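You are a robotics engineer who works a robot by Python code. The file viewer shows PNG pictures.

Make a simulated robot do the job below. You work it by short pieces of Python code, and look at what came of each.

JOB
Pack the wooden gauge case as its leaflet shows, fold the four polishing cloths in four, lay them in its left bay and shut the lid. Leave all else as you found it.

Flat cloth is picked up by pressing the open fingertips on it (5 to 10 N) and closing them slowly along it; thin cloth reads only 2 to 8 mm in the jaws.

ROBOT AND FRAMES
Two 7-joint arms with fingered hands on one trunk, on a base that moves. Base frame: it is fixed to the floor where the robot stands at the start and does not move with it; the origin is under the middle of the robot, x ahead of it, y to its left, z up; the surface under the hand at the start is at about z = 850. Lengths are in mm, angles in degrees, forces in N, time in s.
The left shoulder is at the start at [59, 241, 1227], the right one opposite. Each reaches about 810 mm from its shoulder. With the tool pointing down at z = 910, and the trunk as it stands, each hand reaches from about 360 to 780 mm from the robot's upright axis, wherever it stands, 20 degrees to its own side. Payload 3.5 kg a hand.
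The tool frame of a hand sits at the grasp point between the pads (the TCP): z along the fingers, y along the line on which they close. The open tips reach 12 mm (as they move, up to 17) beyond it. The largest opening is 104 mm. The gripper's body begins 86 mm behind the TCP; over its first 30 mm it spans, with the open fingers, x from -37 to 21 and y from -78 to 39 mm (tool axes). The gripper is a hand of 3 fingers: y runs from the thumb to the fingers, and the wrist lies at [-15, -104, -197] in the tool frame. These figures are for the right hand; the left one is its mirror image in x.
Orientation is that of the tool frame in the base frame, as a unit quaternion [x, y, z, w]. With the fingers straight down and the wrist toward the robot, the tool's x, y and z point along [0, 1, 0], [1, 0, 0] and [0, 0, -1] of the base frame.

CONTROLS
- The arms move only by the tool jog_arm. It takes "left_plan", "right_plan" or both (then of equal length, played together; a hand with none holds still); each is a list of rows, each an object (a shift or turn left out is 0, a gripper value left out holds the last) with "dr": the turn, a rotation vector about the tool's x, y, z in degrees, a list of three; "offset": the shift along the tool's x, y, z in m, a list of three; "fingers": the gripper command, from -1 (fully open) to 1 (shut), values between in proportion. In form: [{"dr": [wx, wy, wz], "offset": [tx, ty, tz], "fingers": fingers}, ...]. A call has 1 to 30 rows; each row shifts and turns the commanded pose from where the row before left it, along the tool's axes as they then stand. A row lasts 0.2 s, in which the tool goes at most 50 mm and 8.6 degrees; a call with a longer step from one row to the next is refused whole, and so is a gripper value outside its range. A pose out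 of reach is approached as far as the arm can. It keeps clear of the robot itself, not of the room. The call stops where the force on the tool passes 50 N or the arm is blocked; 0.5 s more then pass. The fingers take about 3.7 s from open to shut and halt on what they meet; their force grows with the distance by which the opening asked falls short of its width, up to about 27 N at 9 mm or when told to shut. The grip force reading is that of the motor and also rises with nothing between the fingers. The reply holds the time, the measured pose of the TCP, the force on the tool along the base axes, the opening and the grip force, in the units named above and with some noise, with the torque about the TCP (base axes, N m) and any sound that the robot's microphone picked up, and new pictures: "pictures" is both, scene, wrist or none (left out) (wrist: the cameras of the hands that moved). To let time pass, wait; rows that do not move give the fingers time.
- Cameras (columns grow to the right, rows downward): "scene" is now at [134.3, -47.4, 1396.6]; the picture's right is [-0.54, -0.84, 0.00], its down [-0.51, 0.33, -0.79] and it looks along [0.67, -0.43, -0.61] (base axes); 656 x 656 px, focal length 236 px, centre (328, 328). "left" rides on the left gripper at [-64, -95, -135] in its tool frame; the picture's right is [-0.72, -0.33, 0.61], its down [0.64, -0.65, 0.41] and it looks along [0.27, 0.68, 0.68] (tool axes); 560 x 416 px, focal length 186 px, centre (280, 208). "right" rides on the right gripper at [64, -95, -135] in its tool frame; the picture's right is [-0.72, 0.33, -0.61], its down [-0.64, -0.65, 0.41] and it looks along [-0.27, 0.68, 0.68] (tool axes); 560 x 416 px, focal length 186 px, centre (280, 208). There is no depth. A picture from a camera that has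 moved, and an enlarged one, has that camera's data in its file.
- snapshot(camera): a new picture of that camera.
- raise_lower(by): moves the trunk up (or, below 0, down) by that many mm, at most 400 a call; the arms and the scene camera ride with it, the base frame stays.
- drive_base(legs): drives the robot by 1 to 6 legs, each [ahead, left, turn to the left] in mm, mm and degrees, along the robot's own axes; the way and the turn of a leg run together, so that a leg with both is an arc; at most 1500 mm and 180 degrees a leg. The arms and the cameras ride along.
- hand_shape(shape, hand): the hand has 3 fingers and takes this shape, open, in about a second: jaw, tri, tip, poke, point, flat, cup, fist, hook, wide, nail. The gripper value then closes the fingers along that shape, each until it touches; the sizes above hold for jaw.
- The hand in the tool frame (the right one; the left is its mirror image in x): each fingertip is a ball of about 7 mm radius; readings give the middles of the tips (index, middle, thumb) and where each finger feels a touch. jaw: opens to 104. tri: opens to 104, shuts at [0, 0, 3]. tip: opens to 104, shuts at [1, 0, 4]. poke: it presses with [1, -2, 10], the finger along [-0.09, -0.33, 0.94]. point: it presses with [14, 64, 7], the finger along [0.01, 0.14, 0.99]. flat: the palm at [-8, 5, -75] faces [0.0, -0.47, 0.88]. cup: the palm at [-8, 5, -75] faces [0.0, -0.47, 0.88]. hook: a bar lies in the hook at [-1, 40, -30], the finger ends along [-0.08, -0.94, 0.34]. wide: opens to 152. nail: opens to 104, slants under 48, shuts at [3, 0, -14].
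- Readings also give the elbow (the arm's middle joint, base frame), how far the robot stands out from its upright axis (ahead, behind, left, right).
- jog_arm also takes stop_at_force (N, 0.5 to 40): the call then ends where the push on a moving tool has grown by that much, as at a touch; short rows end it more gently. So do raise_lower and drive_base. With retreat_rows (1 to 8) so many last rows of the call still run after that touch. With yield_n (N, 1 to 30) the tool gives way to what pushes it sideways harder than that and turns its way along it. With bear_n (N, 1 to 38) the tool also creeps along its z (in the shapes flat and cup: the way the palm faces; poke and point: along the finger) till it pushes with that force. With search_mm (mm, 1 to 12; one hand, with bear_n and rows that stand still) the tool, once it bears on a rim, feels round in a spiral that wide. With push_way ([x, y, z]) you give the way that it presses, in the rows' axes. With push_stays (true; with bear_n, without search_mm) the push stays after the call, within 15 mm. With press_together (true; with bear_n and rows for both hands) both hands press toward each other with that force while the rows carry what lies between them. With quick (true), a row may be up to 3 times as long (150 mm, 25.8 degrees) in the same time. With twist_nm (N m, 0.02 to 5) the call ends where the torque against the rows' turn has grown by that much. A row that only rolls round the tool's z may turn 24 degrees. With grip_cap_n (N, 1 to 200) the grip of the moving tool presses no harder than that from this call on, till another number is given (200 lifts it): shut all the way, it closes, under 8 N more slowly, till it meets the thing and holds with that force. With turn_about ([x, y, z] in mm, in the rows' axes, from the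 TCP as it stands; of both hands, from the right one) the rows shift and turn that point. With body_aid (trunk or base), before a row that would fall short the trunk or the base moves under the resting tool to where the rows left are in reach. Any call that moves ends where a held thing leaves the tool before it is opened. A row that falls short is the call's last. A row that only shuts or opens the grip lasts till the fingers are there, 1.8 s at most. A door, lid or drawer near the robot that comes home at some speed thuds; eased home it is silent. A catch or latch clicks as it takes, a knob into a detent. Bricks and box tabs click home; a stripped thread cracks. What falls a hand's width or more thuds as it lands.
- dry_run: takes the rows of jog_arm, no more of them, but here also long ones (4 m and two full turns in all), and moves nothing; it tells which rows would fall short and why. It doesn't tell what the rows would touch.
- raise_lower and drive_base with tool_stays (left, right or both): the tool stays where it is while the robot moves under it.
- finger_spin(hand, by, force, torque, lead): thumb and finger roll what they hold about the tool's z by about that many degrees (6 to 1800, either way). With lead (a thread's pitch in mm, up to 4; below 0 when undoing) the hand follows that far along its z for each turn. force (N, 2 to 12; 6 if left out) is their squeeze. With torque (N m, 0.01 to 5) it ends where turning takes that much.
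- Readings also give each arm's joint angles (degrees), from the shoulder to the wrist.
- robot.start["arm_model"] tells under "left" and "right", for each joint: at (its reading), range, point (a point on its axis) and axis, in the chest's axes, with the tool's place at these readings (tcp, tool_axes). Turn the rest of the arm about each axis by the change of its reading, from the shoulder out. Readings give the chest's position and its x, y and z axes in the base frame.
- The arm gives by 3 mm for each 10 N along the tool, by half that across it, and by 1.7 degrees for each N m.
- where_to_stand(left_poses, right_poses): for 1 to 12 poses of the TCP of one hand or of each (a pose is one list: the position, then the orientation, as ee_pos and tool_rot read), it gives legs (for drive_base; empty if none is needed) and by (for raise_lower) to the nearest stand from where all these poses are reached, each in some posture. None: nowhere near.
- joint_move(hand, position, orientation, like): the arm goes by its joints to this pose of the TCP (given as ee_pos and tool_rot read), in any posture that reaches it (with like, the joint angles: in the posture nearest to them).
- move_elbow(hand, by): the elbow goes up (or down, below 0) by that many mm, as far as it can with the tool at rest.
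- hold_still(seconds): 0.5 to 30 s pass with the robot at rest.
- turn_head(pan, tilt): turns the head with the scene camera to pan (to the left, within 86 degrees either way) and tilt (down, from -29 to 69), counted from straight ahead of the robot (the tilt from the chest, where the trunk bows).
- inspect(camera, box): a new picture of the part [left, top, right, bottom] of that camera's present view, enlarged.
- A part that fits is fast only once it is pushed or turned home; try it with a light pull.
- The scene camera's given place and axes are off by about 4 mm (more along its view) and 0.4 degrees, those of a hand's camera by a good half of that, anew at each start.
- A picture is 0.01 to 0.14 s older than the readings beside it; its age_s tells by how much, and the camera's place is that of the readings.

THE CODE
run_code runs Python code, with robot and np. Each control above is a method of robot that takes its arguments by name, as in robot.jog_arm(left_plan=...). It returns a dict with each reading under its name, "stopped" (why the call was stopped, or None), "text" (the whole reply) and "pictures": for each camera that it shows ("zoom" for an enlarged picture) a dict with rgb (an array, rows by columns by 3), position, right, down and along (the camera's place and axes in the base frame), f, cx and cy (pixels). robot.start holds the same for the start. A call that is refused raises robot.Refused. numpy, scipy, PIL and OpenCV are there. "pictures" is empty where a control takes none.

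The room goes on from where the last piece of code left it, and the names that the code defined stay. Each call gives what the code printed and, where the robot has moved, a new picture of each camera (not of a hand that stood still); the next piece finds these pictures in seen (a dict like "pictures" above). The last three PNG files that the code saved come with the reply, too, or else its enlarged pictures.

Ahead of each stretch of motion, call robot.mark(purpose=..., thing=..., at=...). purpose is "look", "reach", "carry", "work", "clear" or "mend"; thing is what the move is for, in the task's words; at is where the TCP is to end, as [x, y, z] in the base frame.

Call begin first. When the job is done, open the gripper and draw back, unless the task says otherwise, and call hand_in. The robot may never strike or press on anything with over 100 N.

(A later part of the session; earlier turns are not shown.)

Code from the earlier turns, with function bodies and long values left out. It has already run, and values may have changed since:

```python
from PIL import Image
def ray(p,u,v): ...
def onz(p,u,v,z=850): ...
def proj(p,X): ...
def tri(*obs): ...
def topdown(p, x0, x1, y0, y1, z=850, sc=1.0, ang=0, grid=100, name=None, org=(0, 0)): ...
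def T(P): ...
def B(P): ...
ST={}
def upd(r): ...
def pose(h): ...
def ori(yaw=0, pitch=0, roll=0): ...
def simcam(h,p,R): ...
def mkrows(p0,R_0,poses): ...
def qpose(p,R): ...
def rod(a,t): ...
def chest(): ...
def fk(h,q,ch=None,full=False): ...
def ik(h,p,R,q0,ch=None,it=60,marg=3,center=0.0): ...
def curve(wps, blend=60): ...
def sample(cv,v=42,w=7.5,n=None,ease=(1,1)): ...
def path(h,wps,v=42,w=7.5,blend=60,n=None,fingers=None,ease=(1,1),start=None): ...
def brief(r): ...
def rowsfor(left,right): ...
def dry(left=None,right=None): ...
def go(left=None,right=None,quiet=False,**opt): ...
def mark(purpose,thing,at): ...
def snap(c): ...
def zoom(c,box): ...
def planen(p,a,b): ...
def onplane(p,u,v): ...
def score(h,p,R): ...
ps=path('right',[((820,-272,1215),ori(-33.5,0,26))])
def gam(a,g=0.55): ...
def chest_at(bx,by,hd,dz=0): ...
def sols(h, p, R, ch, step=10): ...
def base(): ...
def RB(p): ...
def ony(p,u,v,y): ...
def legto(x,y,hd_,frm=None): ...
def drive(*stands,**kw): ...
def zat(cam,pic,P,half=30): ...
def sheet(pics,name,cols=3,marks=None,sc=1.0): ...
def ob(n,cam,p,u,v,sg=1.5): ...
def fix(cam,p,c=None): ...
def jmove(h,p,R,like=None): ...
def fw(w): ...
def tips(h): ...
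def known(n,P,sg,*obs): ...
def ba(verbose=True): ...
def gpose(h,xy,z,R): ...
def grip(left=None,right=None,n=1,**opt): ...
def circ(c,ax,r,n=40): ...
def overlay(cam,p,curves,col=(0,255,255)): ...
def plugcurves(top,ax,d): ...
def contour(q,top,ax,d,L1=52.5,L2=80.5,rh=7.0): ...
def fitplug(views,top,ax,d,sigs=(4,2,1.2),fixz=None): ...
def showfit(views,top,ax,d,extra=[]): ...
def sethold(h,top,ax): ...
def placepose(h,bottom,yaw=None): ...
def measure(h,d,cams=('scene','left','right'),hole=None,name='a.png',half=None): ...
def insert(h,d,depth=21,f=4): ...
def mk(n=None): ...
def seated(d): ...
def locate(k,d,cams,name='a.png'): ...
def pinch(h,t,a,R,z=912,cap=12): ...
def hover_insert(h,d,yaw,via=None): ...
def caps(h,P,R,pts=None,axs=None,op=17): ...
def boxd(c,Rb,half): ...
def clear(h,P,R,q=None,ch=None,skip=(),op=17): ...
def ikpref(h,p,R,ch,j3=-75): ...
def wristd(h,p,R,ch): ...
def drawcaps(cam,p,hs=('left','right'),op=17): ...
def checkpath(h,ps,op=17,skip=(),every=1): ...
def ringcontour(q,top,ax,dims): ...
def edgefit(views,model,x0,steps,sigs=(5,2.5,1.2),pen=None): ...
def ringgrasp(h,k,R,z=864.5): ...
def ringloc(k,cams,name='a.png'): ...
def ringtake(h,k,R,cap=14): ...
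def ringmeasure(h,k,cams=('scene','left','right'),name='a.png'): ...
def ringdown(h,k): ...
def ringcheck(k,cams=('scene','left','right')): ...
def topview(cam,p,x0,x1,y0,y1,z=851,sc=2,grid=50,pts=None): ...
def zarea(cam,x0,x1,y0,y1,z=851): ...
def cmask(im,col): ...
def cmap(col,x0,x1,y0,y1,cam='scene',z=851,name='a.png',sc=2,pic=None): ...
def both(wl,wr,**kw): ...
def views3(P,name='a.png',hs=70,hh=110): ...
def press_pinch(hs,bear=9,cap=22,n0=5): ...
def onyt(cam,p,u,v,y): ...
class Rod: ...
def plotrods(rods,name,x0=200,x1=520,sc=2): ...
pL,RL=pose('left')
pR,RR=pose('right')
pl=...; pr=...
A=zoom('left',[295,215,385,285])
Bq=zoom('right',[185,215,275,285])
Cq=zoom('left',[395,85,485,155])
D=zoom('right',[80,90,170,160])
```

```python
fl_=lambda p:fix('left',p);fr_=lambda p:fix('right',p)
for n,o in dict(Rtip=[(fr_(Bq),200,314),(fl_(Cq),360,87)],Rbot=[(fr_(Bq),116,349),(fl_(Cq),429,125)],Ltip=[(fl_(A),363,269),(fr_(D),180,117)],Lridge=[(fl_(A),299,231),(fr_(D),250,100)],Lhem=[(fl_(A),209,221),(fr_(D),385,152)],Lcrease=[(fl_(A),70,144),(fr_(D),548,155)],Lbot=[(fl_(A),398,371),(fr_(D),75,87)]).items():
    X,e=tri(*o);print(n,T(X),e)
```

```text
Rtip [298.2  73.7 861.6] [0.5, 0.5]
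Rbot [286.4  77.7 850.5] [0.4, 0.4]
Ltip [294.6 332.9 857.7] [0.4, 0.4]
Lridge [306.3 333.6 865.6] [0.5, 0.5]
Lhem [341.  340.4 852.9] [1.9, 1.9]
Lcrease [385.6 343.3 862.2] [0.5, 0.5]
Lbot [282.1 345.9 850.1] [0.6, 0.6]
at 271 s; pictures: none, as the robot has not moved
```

```python
R_=ori(0,2);gl=np.array([306,317,865.5]);gr=np.array([309,96,865.5])
pl,pr=both([(gl+[0,0,35],R_),(gl,R_)],[(gr+[0,0,35],R_),(gr,R_)],blend=25,v=26,fl=fw(32),fr=fw(32))
if dry(left=pl,right=pr):
    mark('mend','yellow polishing cloth',gr);r=go(left=pl,right=pr)
    r=grip(left=1,right=1,n=2);print(r['left_fingertips'],r['right_fingertips'])
    A=zoom('left',[240,190,360,280]);Bq=zoom('right',[200,190,320,280])
    pL,RL=pose('left');pR,RR=pose('right')
    pl,pr=both([(pL+[12,0,42],R_)],[(pR+[12,0,42],R_)],v=14);r=go(left=pl,right=pr)
    views3((330,213,870),hs=65);sheet([A,Bq],'b.png',2)
```

```text
7 rows: every row is in reach
t=273.0 stopped=None
L p=[306.1 317.7 865.5] ori=[0.4 2.  0.3] F=[1.  0.5 0.2] w=31.5 gf=0.1 jaw q=[79, 31, -103, 110, 28, -75, 95]
R p=[309.   95.6 865.5] ori=[ 0.1  1.9 -0.2] F=[ 0.4 -0.2  0.8] w=30.0 gf=0.0 jaw q=[66, 38, -87, 113, 23, -77, 82]
left joints allow a turn about the tool's z of: [60.0, -110.0]
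right joints allow a turn about the tool's z of: [110.0, -60.0]
t=275.4 stopped=None
L p=[306.  317.9 866.1] ori=[0.4 1.9 0.2] F=[0.6 0.3 3.1] w=0.0 gf=22.7 jaw q=[79, 31, -103, 110, 28, -75, 95]
R p=[309.1  95.6 866.1] ori=[ 0.1  1.9 -0.2] F=[ 0.7 -0.2  1. ] w=0.0 gf=21.7 jaw q=[66, 38, -87, 113, 23, -77, 82]
left_mean force: [1.13, 0.25, 1.27]
right_mean force: [0.36, -0.43, 0.98]
left joints allow a turn about the tool's z of: [60.0, -110.0]
right joints allow a turn about the tool's z of: [110.0, -60.0]
[[-8.1, 5.2, 5.0], [13.2, -1.1, 3.4], [-0.8, -7.0, 4.3]] [[6.8, 1.7, 4.2], [-8.4, 1.6, 4.4], [1.4, -10.6, 4.0]]
t=276.9 stopped=None
L p=[318.  317.9 906.9] ori=[-0.2  1.9  0.2] F=[0.3 0.8 0.1] w=0.0 gf=22.1 jaw q=[84, 32, -101, 112, 34, -76, 91]
R p=[320.7  95.9 907.5] ori=[-0.1  1.9  0.2] F=[ 0.6 -0.3 -0.4] w=0.0 gf=21.8 jaw q=[70, 38, -84, 115, 29, -80, 80]
left joints allow a turn about the tool's z of: [60.0, -110.0]
right joints allow a turn about the tool's z of: [110.0, -220.0]
at 277 s; pictures: scene, right, left, a.png, b.png
```

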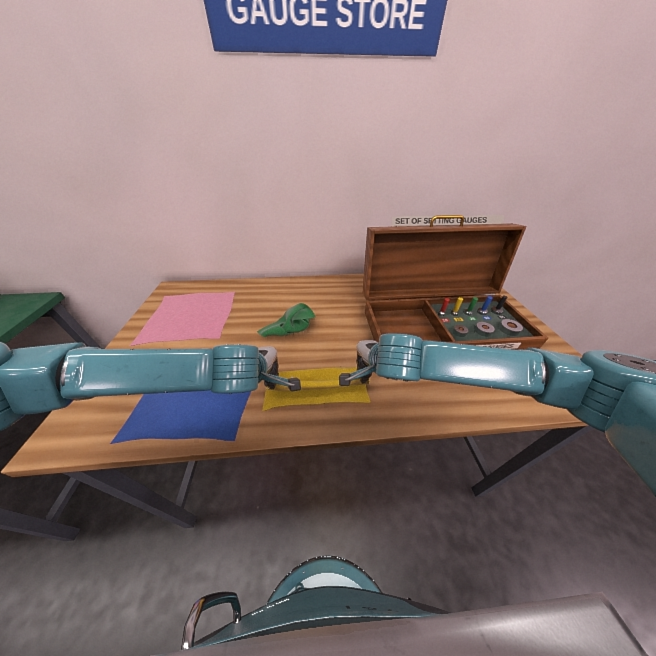

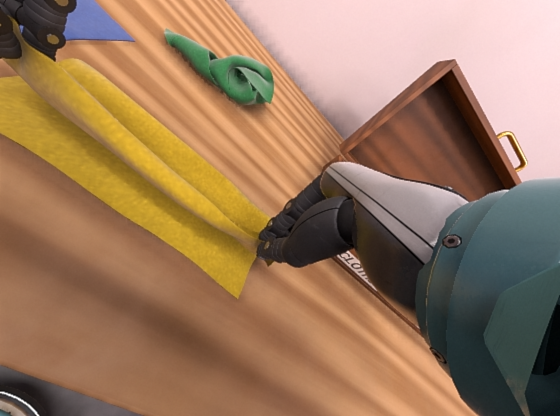

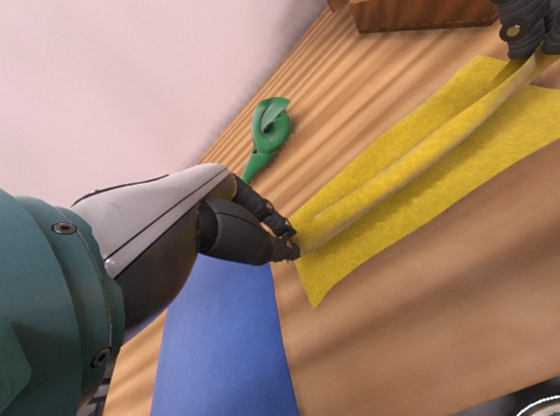

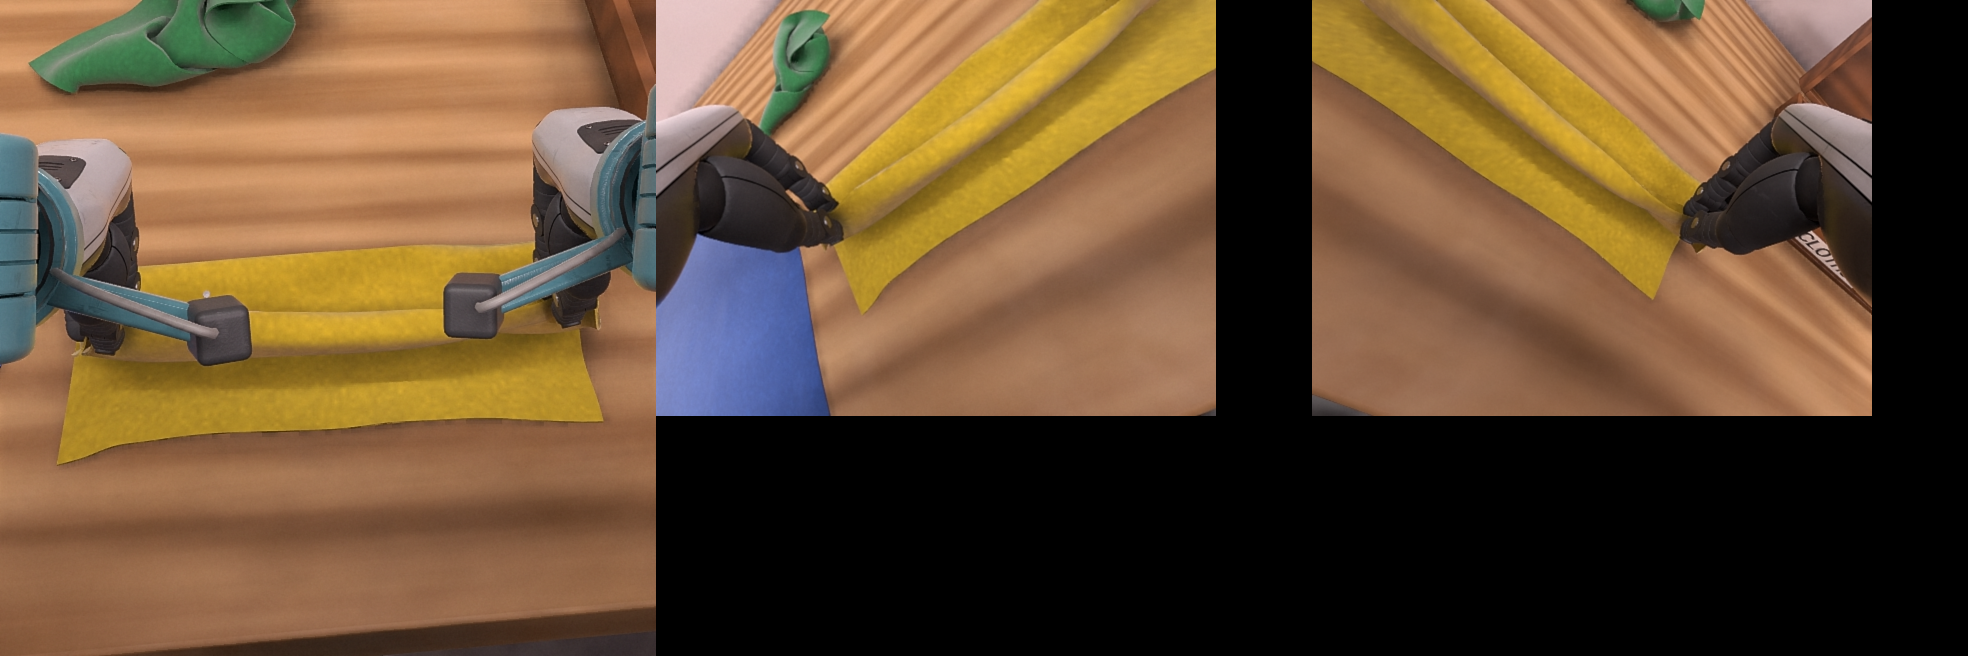

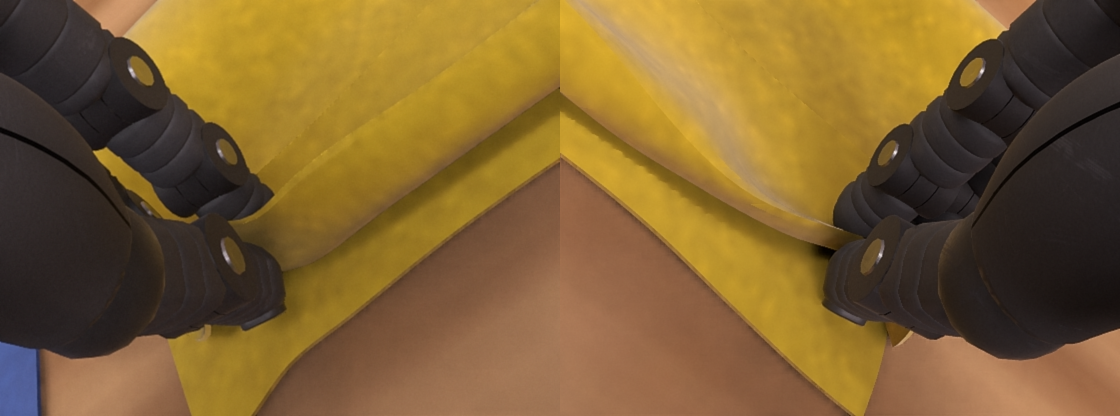

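```python
rods=[]
for Lb,mu,pa in((15,0.5,[(345,205),(262,95)]),(15,0.5,[(360,215),(300,165),(262,95)]),(19,0.5,[(360,215),(300,165),(262,95)]),(15,0.3,[(360,215),(300,165),(262,95)])):
    r_=Rod(Lb=Lb,mu=mu,near=200,sp=45).run([(400,120),(405,240)],speed=140,T_=0.3).run(pa,speed=120)
    e=r_.X[0,0];xc=e-130;print('edge',e,'lying',r_.X[r_.X[:,1]<4,0].min())
    r_.run([(xc+45,72),(xc+78,35),(xc+88,10)],speed=80).run(None,hold=False,T_=0.6);print('  final bottom edge',r_.X[0],'top edge',r_.X[-1],'crease',r_.X[:,0].min());rods.append(r_)
plotrods(rods,'a.png')
```

```text
edge 401.892479929556 lying 282.1955206791483
  final bottom edge [401.9  -0. ] top edge [348.4   3. ] crease 273.42658580479986
edge 401.17280996102863 lying 281.47586975907893
  final bottom edge [401.2   0. ] top edge [347.7   3. ] crease 272.7069854929755
edge 399.63182376118476 lying 279.93466830547607
  final bottom edge [399.6   0. ] top edge [353.6   3. ] crease 273.1658127425672
edge 401.17593217289755 lying 281.47898248412497
  final bottom edge [401.2   0. ] top edge [347.7   3. ] crease 277.8485175591065
at 277 s; pictures: a.png
```

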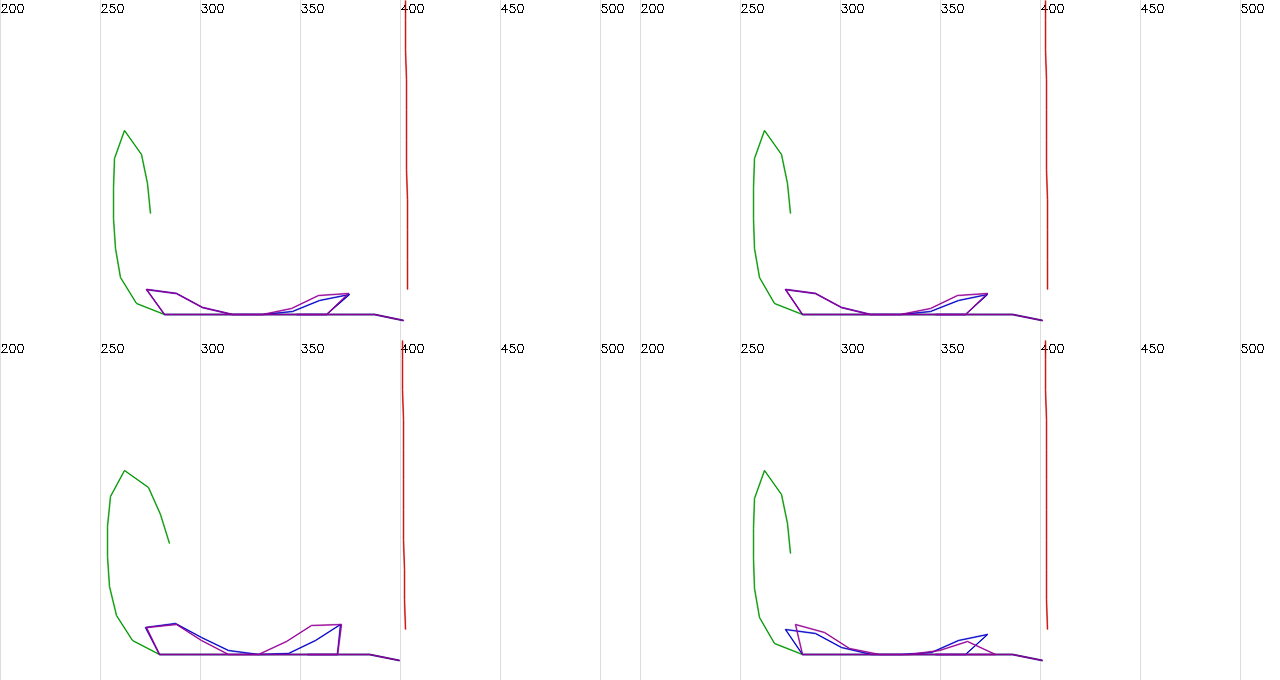

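```python
rods=[]
for Lb,pa in((15,[(400,90),(500,52),(462,8)]),(15,[(400,90),(505,48),(470,18),(478,6)]),(19,[(400,90),(500,52),(462,8)]),(19,[(400,90),(505,48),(470,18),(478,6)]),(15,[(400,90),(505,48),(475,22),(495,6)]),(19,[(400,90),(505,48),(475,22),(495,6)])):
    r_=Rod(Lb=Lb,mu=0.5,near=278,sp=45).run([(450,90),(380,80),(320,45)],speed=140,T_=0.2);r_.log=[]
    r_.run(pa[:2],speed=100).run(pa[2:],speed=60).run(None,hold=False,T_=0.6);print(r_.X[0],r_.X[-1]);rods.append(r_)
plotrods(rods,'a.png',x0=260,x1=580)
```

```text
[294.8   0. ] [417.8   3. ]
[297.1   0. ] [433.3   3. ]
[300.   0.] [427.7   3. ]
[296.2   0. ] [434.3   3. ]
[298.9   0. ] [450.5   3. ]
[298.6   0. ] [568.6   0. ]
at 277 s; pictures: a.png
```

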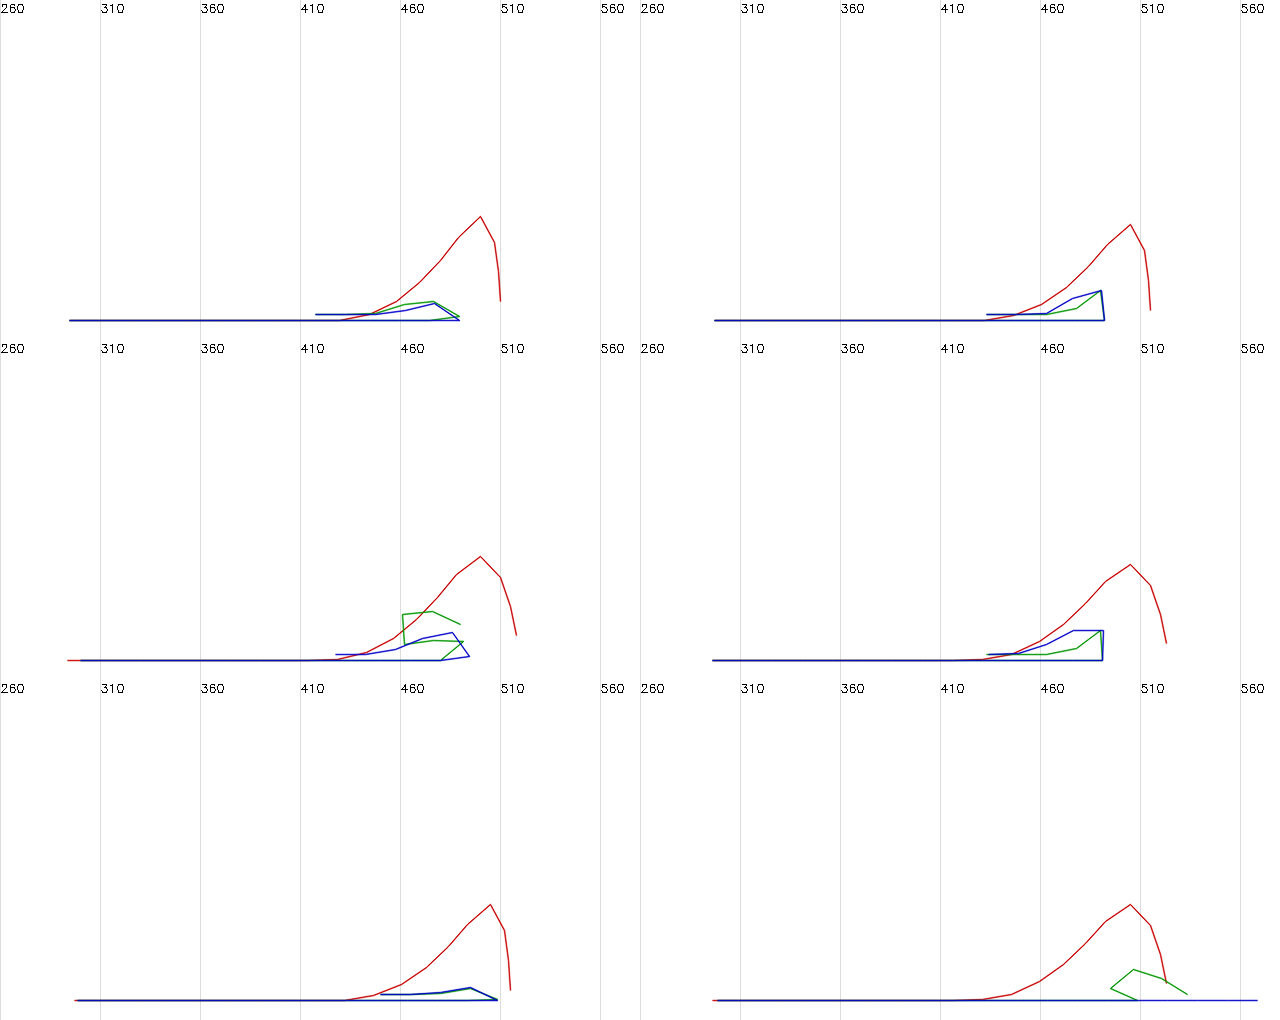

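```python
import inspect as _insp
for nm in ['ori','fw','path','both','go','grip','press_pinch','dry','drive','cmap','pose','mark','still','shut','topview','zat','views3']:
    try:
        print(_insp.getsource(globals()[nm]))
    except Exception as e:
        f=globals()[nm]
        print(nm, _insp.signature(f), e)
print(pose('left'),pose('right'),base())
ps=[snap('scene'),snap('left'),snap('right')]
from PIL import Image
for p,n in zip(ps,['s','l','r']):
    Image.fromarray(p['rgb']).resize((p['rgb'].shape[1]*2,p['rgb'].shape[0]*2),Image.LANCZOS).save(f'cur_{n}.png')
```

```text
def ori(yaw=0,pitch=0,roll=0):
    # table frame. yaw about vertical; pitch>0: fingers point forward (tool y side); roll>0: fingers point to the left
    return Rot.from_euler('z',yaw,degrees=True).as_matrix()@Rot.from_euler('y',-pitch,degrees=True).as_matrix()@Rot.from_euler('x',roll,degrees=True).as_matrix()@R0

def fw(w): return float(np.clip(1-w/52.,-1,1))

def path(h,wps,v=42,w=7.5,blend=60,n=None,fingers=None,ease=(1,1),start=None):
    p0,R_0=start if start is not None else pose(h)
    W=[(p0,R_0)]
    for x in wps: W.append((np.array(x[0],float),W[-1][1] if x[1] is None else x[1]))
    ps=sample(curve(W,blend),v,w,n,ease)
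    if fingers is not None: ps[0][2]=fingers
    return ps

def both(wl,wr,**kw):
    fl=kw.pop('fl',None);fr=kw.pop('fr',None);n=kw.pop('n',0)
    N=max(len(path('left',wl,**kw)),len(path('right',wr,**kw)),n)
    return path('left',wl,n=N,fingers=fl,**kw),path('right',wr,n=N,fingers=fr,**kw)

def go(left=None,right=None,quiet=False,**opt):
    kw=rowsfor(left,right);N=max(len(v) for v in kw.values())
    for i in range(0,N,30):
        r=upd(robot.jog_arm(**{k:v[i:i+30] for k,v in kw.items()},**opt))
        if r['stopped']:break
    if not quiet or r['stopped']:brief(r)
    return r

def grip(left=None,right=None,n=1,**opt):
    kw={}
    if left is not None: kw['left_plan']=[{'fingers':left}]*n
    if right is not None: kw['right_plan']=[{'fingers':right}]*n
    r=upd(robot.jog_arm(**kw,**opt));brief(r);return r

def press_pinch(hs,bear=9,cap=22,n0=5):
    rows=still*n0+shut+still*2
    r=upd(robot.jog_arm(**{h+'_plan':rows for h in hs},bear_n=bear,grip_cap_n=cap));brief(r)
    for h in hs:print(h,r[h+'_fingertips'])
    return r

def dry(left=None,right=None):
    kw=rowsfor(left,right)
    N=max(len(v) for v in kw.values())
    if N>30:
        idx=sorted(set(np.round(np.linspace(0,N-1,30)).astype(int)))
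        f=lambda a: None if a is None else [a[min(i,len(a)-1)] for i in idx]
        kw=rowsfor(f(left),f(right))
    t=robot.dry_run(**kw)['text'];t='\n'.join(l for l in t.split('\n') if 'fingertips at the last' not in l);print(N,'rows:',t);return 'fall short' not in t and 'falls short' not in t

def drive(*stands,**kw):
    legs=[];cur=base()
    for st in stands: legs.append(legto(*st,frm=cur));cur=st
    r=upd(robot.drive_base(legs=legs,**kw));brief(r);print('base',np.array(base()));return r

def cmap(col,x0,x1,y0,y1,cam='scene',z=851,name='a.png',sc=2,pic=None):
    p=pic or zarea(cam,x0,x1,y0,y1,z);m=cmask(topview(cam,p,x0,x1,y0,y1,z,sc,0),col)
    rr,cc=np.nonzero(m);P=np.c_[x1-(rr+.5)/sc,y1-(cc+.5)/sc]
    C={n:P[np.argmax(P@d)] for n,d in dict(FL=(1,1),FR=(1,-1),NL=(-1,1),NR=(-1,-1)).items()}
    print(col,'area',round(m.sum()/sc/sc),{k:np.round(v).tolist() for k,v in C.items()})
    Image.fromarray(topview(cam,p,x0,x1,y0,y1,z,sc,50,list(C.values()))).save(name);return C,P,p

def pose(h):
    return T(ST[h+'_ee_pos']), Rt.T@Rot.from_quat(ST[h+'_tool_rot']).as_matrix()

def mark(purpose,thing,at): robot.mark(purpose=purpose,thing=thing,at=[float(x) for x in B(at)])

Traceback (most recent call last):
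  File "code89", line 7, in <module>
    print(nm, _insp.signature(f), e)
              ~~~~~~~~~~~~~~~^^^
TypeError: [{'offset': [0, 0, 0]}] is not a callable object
at 277 s; pictures: none, as the robot has not moved
```

```python
print(pose('left'),pose('right'),base())
ps=[snap('scene'),snap('left'),snap('right')]
from PIL import Image
for p,n in zip(ps,['s','l','r']):
    Image.fromarray(p['rgb']).resize((p['rgb'].shape[1]*2,p['rgb'].shape[0]*2),Image.LANCZOS).save(f'cur_{n}.png')
```

```text
(array([318. , 317.9, 906.9]), array([[ 0.,  1.,  0.],
       [ 1., -0.,  0.],
       [ 0.,  0., -1.]])) (array([320.7,  95.9, 907.5]), array([[ 0.,  1.,  0.],
       [ 1., -0.,  0.],
       [ 0.,  0., -1.]])) (np.float64(-172.04130975926122), np.float64(220.36889012816198), 0.3000000000000007)
at 277 s; pictures: cur_s.png, cur_l.png, cur_r.png
```

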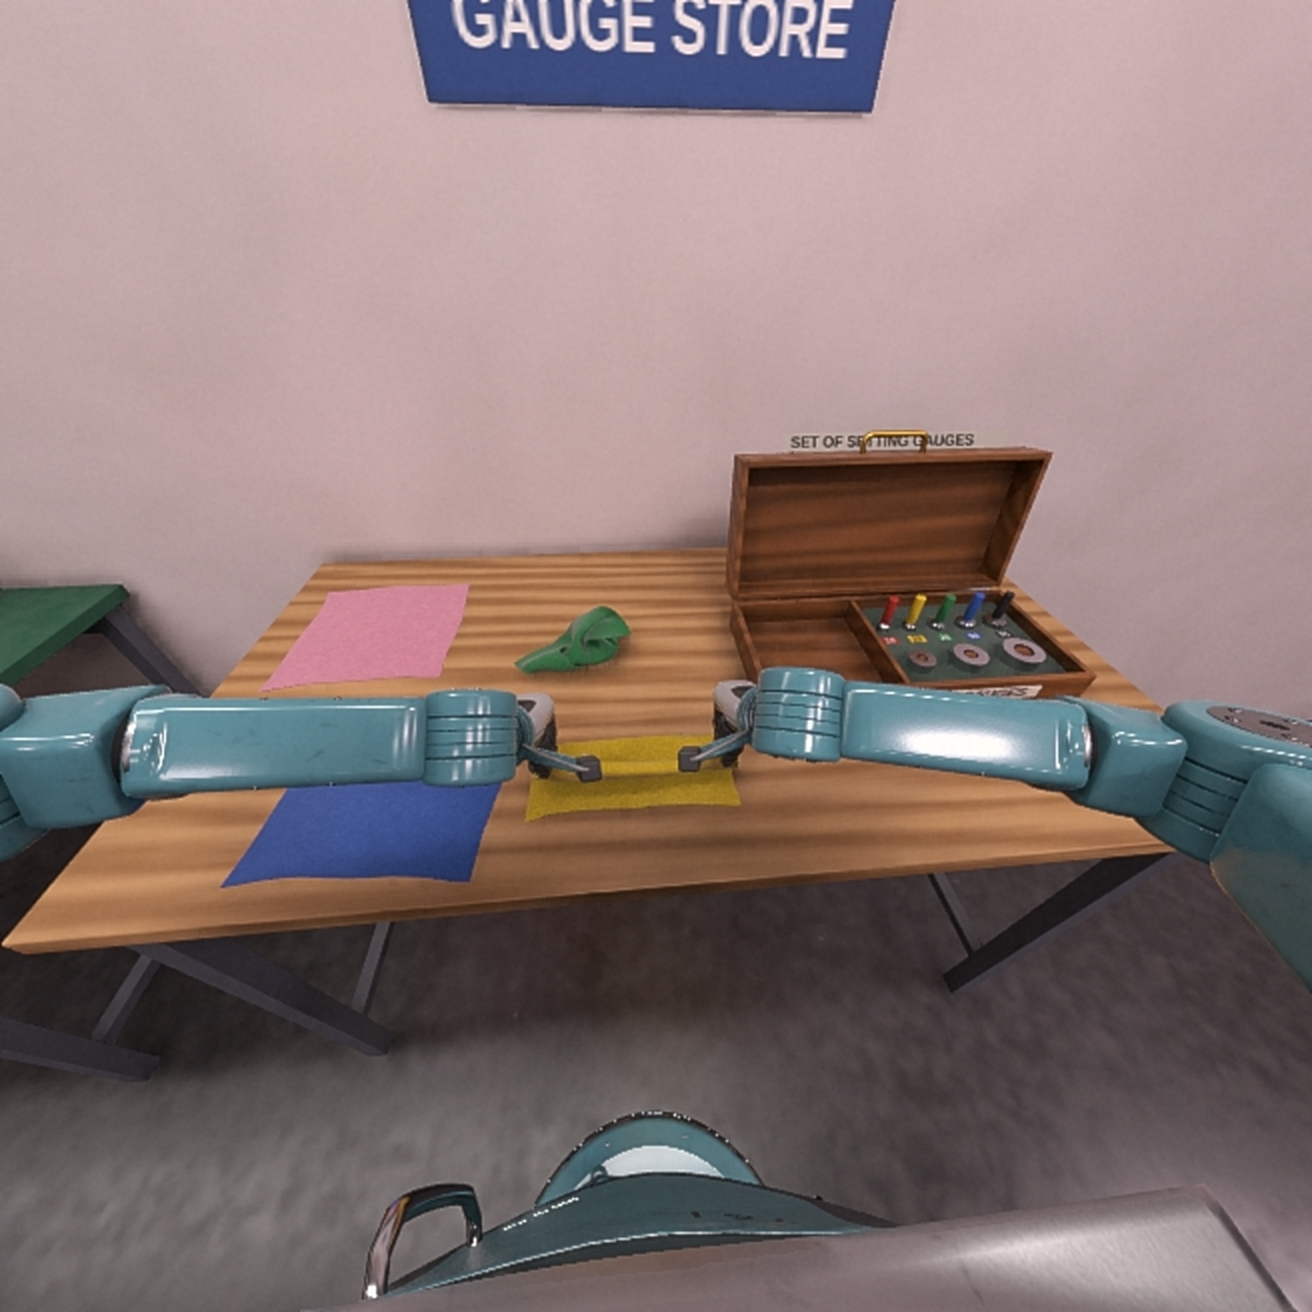

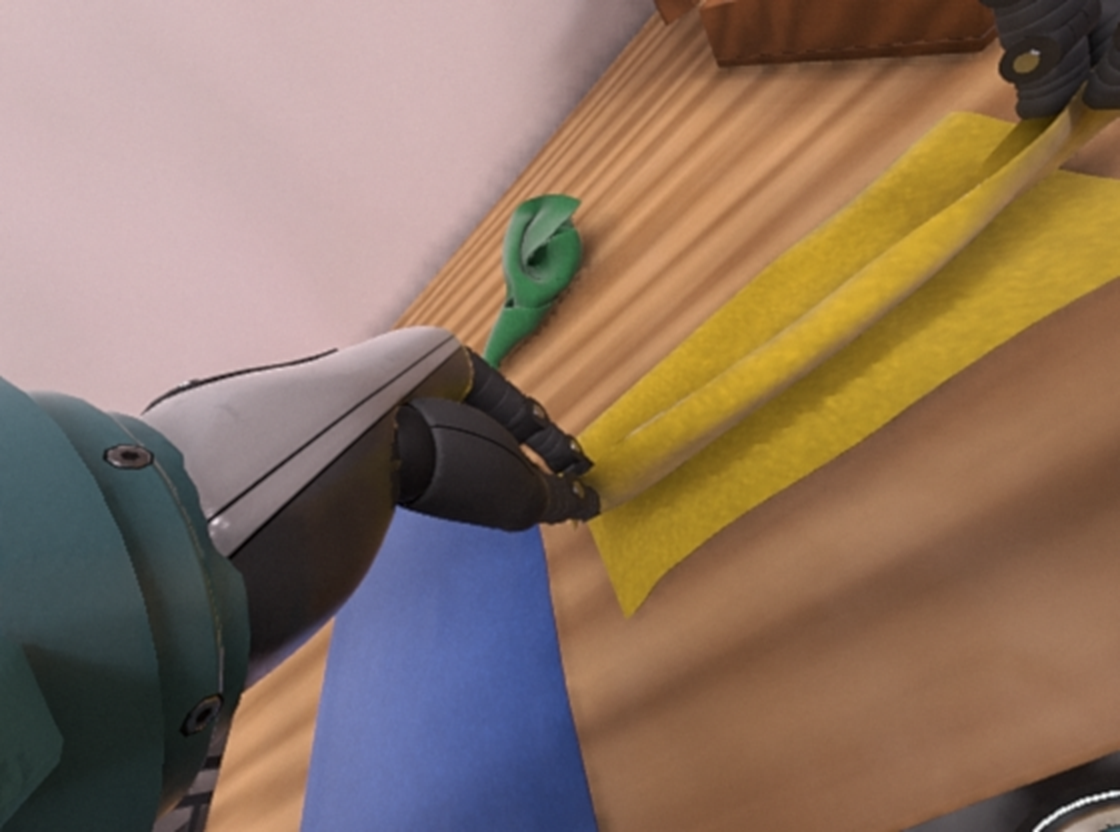

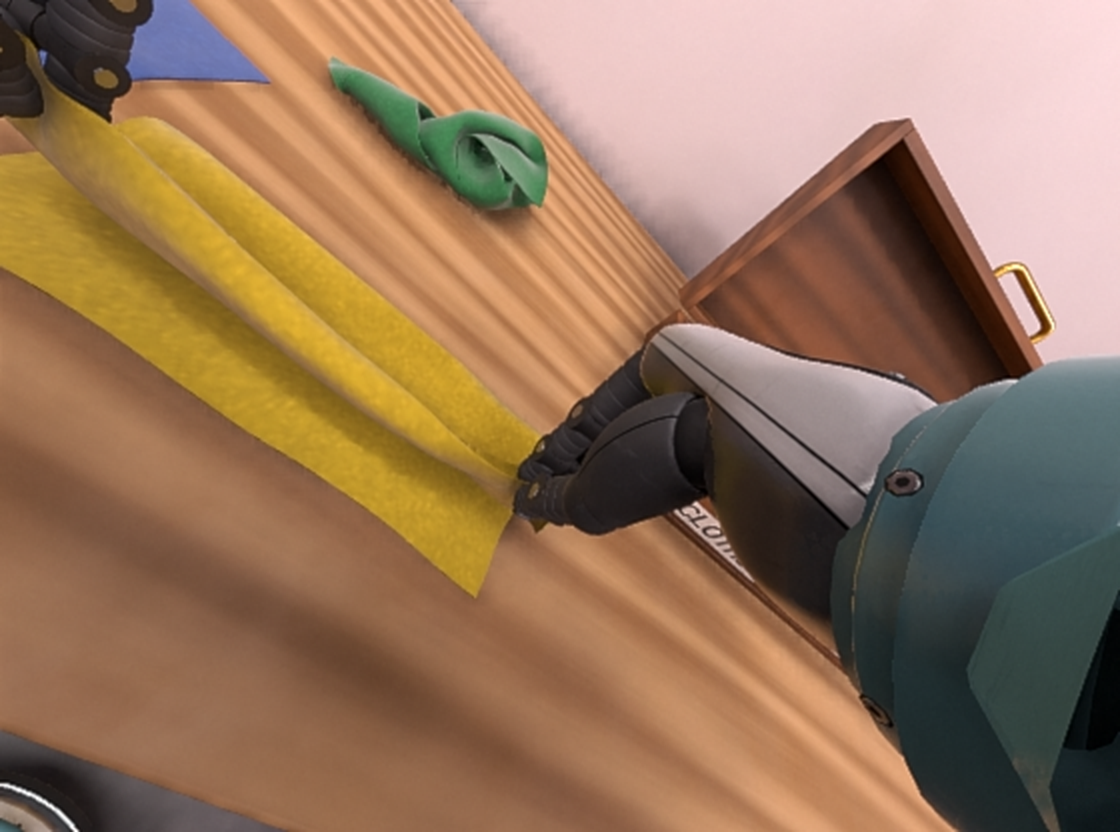

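```python
yl,yr=318,96
def W(y): return [((345,y,936),ori(0,0)),((405,y,950),ori(0,-2)),((465,y,906),ori(0,-2)),((493,y,872),ori(0,-2))]
pl,pr=both(W(yl),W(yr),v=24,blend=35)
print(len(pl)); 
if dry(pl,pr):
    mark('mend','yellow polishing cloth',(493,207,872))
    go(pl,pr)
    views3((440,210,860),'a.png',hs=80)
```

```text
11
11 rows: every row is in reach
t=279.9 stopped=None
L p=[492.6 317.5 872.8] ori=[-0.1 -1.8 -0.4] F=[1.3 1.1 0.9] w=0.0 gf=21.6 jaw q=[82, 10, -95, 49, 55, -50, 54]
R p=[493.5  95.9 873. ] ori=[ 0.  -1.8 -0. ] F=[ 0.4 -0.4  0.2] w=0.0 gf=21.6 jaw q=[75, 16, -80, 54, 45, -56, 49]
left joints allow a turn about the tool's z of: [30.0, -30.0]
right joints allow a turn about the tool's z of: [40.0, -40.0]
at 280 s; pictures: scene, right, left, a.png
```

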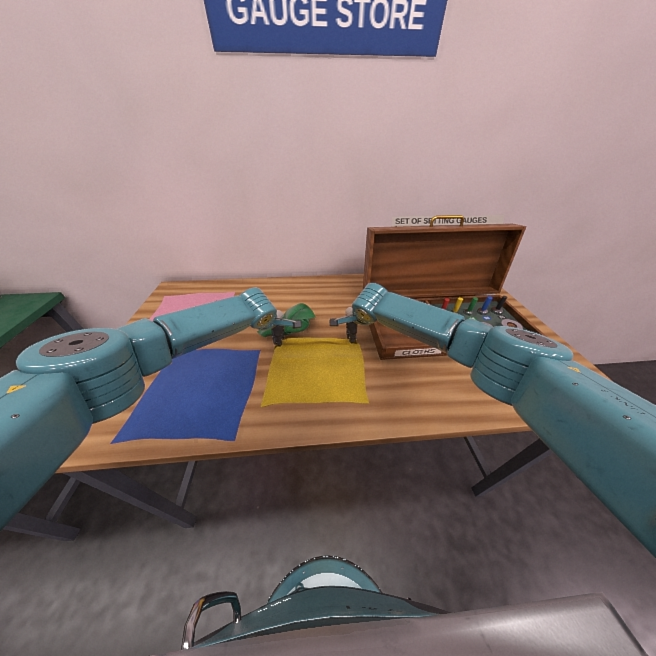

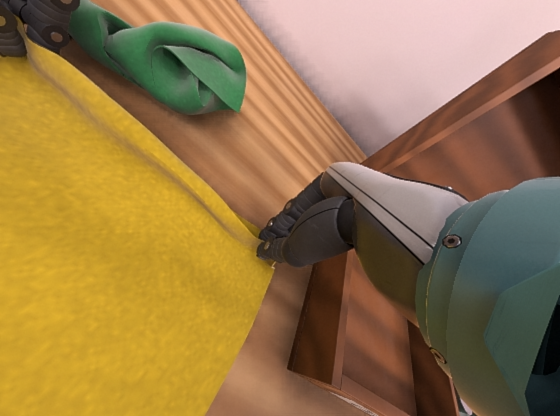

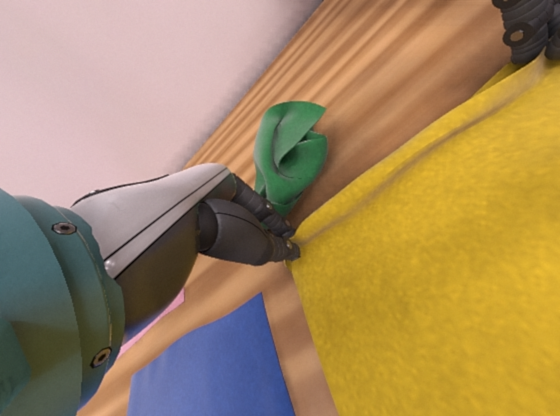

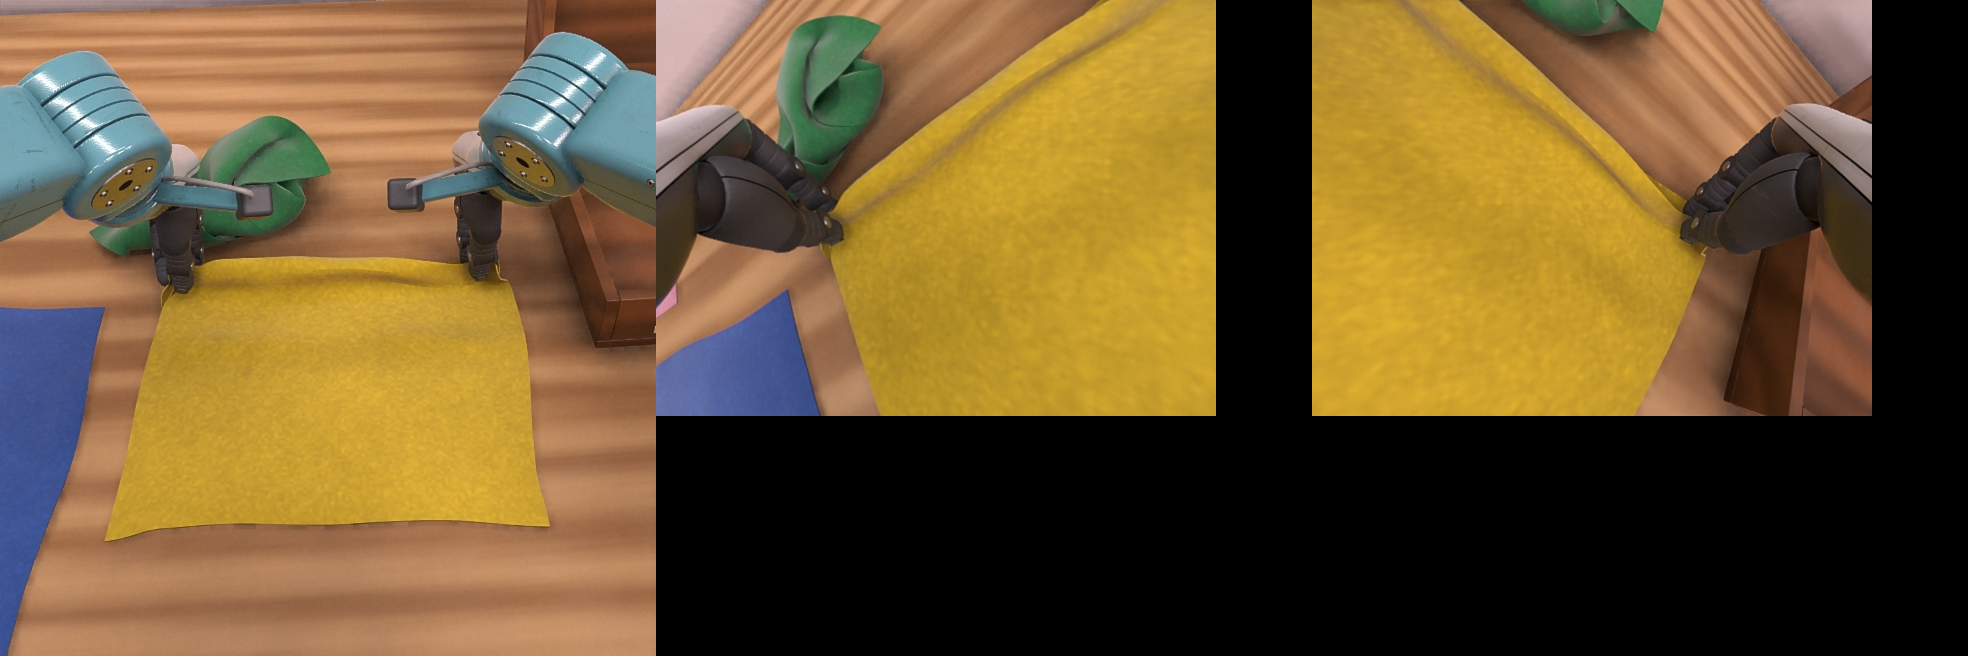

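```python
C,P,p=cmap('yellow',240,580,30,400,name='a.png')
for y in (85,95,110,150,210,270,310,325,335):
    s=P[abs(P[:,1]-y)<1]
    if len(s):print(y,s[:,0].min().round(1),s[:,0].max().round(1))
for x in (300,340,380,400,420,440,460):
    s=P[abs(P[:,0]-x)<1];print('x',x,s[:,1].min().round(1),s[:,1].max().round(1))
# side view on the tuck from the wrist cameras
sheet([zoom('left',[440,0,560,100]),zoom('right',[0,0,120,100]),zoom('left',[250,210,350,290]),zoom('right',[210,210,310,290])],'b.png',2)
```

```text
yellow area 60084 {'FL': [519.0, 314.0], 'FR': [506.0, 79.0], 'NL': [289.0, 351.0], 'NR': [280.0, 84.0]}
85 278.2 496.8
95 279.2 488.8
110 281.2 511.2
150 287.2 517.2
210 289.2 520.2
270 294.2 525.8
310 295.2 519.8
325 294.2 495.2
335 291.8 496.2
x 300 84.8 350.8
x 340 82.2 346.2
x 380 76.2 344.2
x 400 73.2 342.8
x 420 70.2 341.2
x 440 70.2 338.8
x 460 69.8 335.2
at 280 s; pictures: a.png, b.png
```

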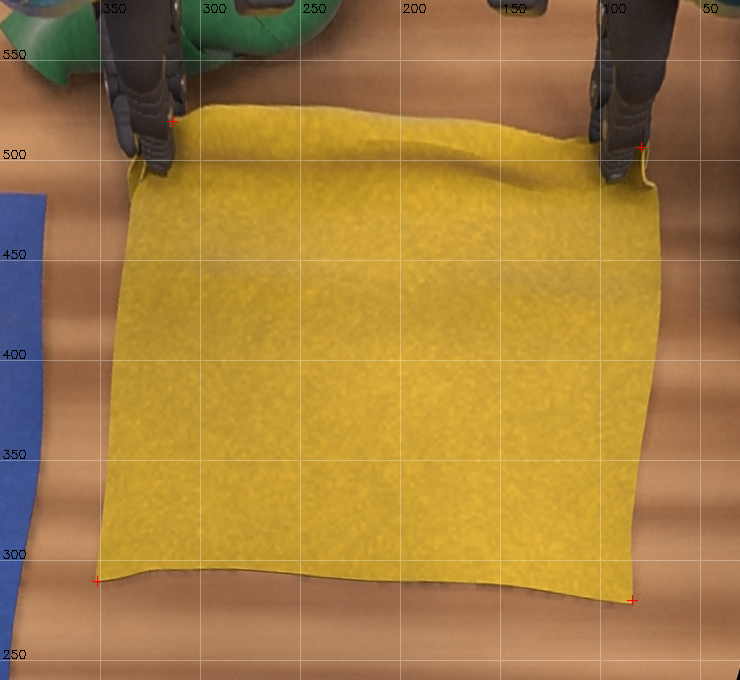

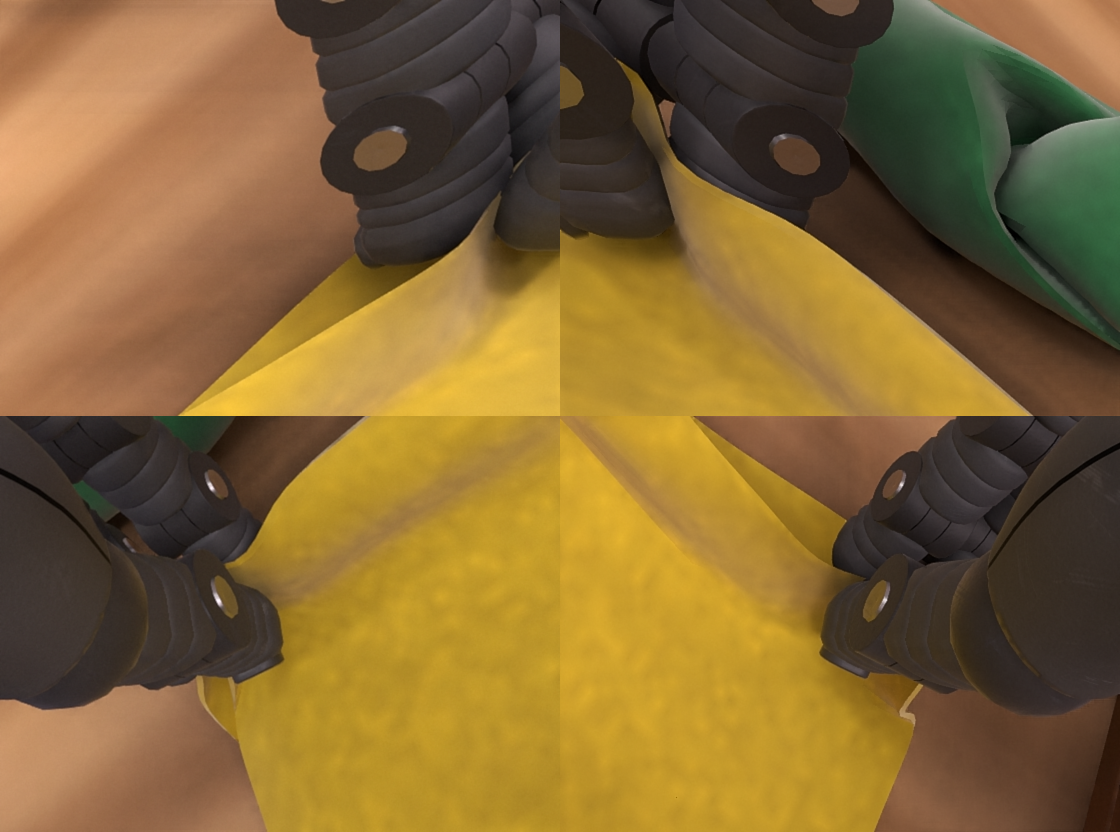

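```python
mark('mend','yellow polishing cloth',(421,206,876))
grip(left=fw(18),right=fw(18))
yaw=-3.0
pl,pr=both([((485,318,905),None),((429,321,900),ori(yaw,-2)),((429,321,878),ori(yaw,-2))],[((486,96,905),None),((414,91,900),ori(yaw,-2)),((414,91,878),ori(yaw,-2))],v=22,blend=20,fl=fw(50),fr=fw(50))
go(pl,pr)
C,P,p=cmap('yellow',240,580,30,400,name='a.png')
```

```text
t=281.0 stopped=None
L p=[493.  317.8 873.2] ori=[-0.1 -1.7 -0.4] F=[1.3 0.7 0.8] w=19.8 gf=0.0 jaw q=[82, 10, -95, 49, 55, -50, 54]
R p=[493.3  95.4 873. ] ori=[-0.1 -1.8 -0. ] F=[-0.1 -0.7  0. ] w=18.2 gf=0.0 jaw q=[75, 16, -80, 54, 44, -56, 49]
left_mean force: [1.42, 0.16, 0.75]
right_mean force: [-0.13, -0.52, 0.21]
left joints allow a turn about the tool's z of: [30.0, -30.0]
right joints allow a turn about the tool's z of: [40.0, -40.0]
t=282.9 stopped=None
L p=[428.9 320.8 877.9] ori=[-2.9 -2.   0.1] F=[0.7 1.  0. ] w=49.8 gf=0.1 jaw q=[82, 22, -98, 77, 47, -57, 68]
R p=[414.1  90.9 877.6] ori=[-3.1 -2.   0.1] F=[ 0.6 -0.3  0.2] w=47.9 gf=0.0 jaw q=[72, 28, -82, 85, 37, -68, 68]
left joints allow a turn about the tool's z of: [80.0, -70.0]
right joints allow a turn about the tool's z of: [80.0, -90.0]
yellow area 53050 {'FL': [498.0, 309.0], 'FR': [517.0, 98.0], 'NL': [293.0, 353.0], 'NR': [279.0, 85.0]}
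at 283 s; pictures: scene, right, left, a.png
```

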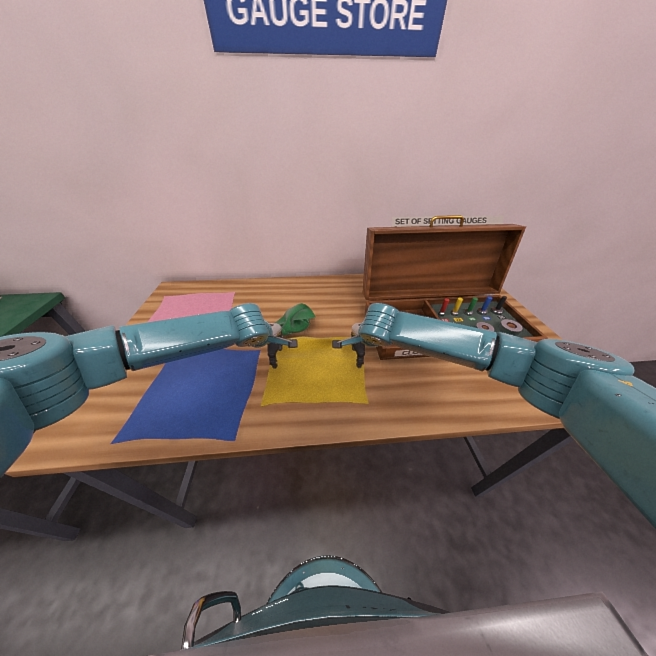

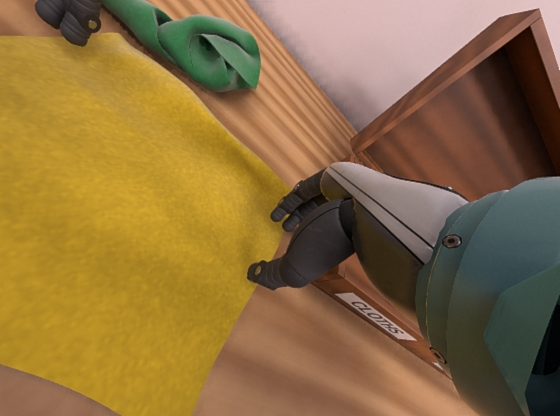

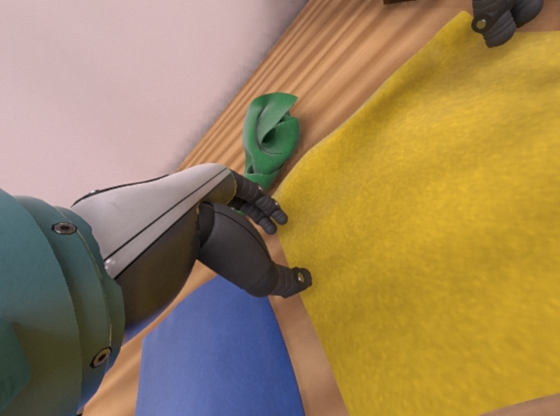

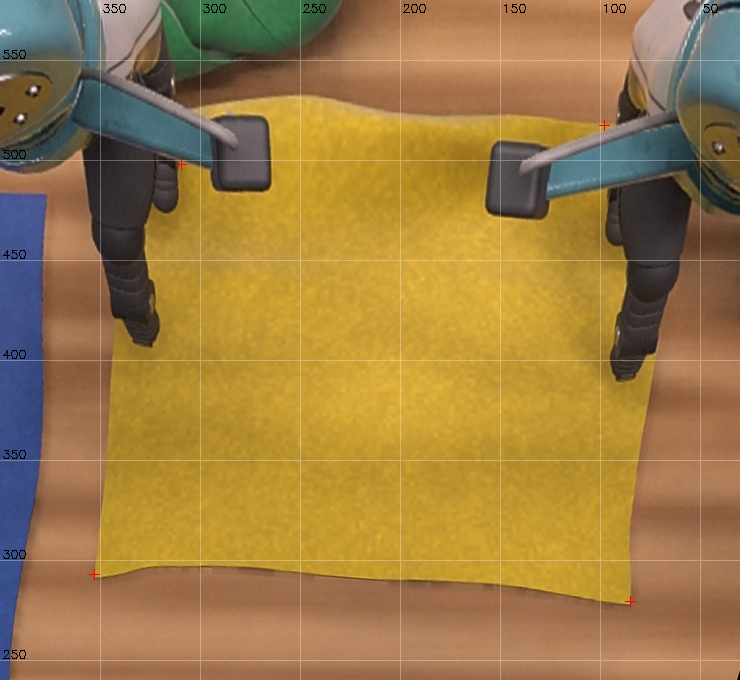

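```python
def tips(h): 
    t=ST[h+'_fingertips']
    return t
print(tips('left'));print(tips('right'))
def tipsT(h,p=None,R=None,w=50):
    if p is None: p,R=pose(h)
    s=1 if h=='right' else -1
    return [p+R@np.array(v) for v in ([6*s,w/2+7,7],[-11*s,w/2+7,7],[0,-w/2-8,7])]
ims=[]
for h in('left','right'):
    ims.append(topview(h,snap(h),260,560,40,380,851,2,50,tipsT('left')+tipsT('right')))
Image.fromarray(np.hstack(ims)).save('a.png')
```

```text
[[-7.1, 32.4, 3.7], [10.8, 32.3, 3.5], [0.4, -32.9, 2.8]]
[[5.9, 31.9, 4.3], [-11.1, 31.9, 3.9], [0.6, -33.2, 3.3]]
at 283 s; pictures: a.png
```

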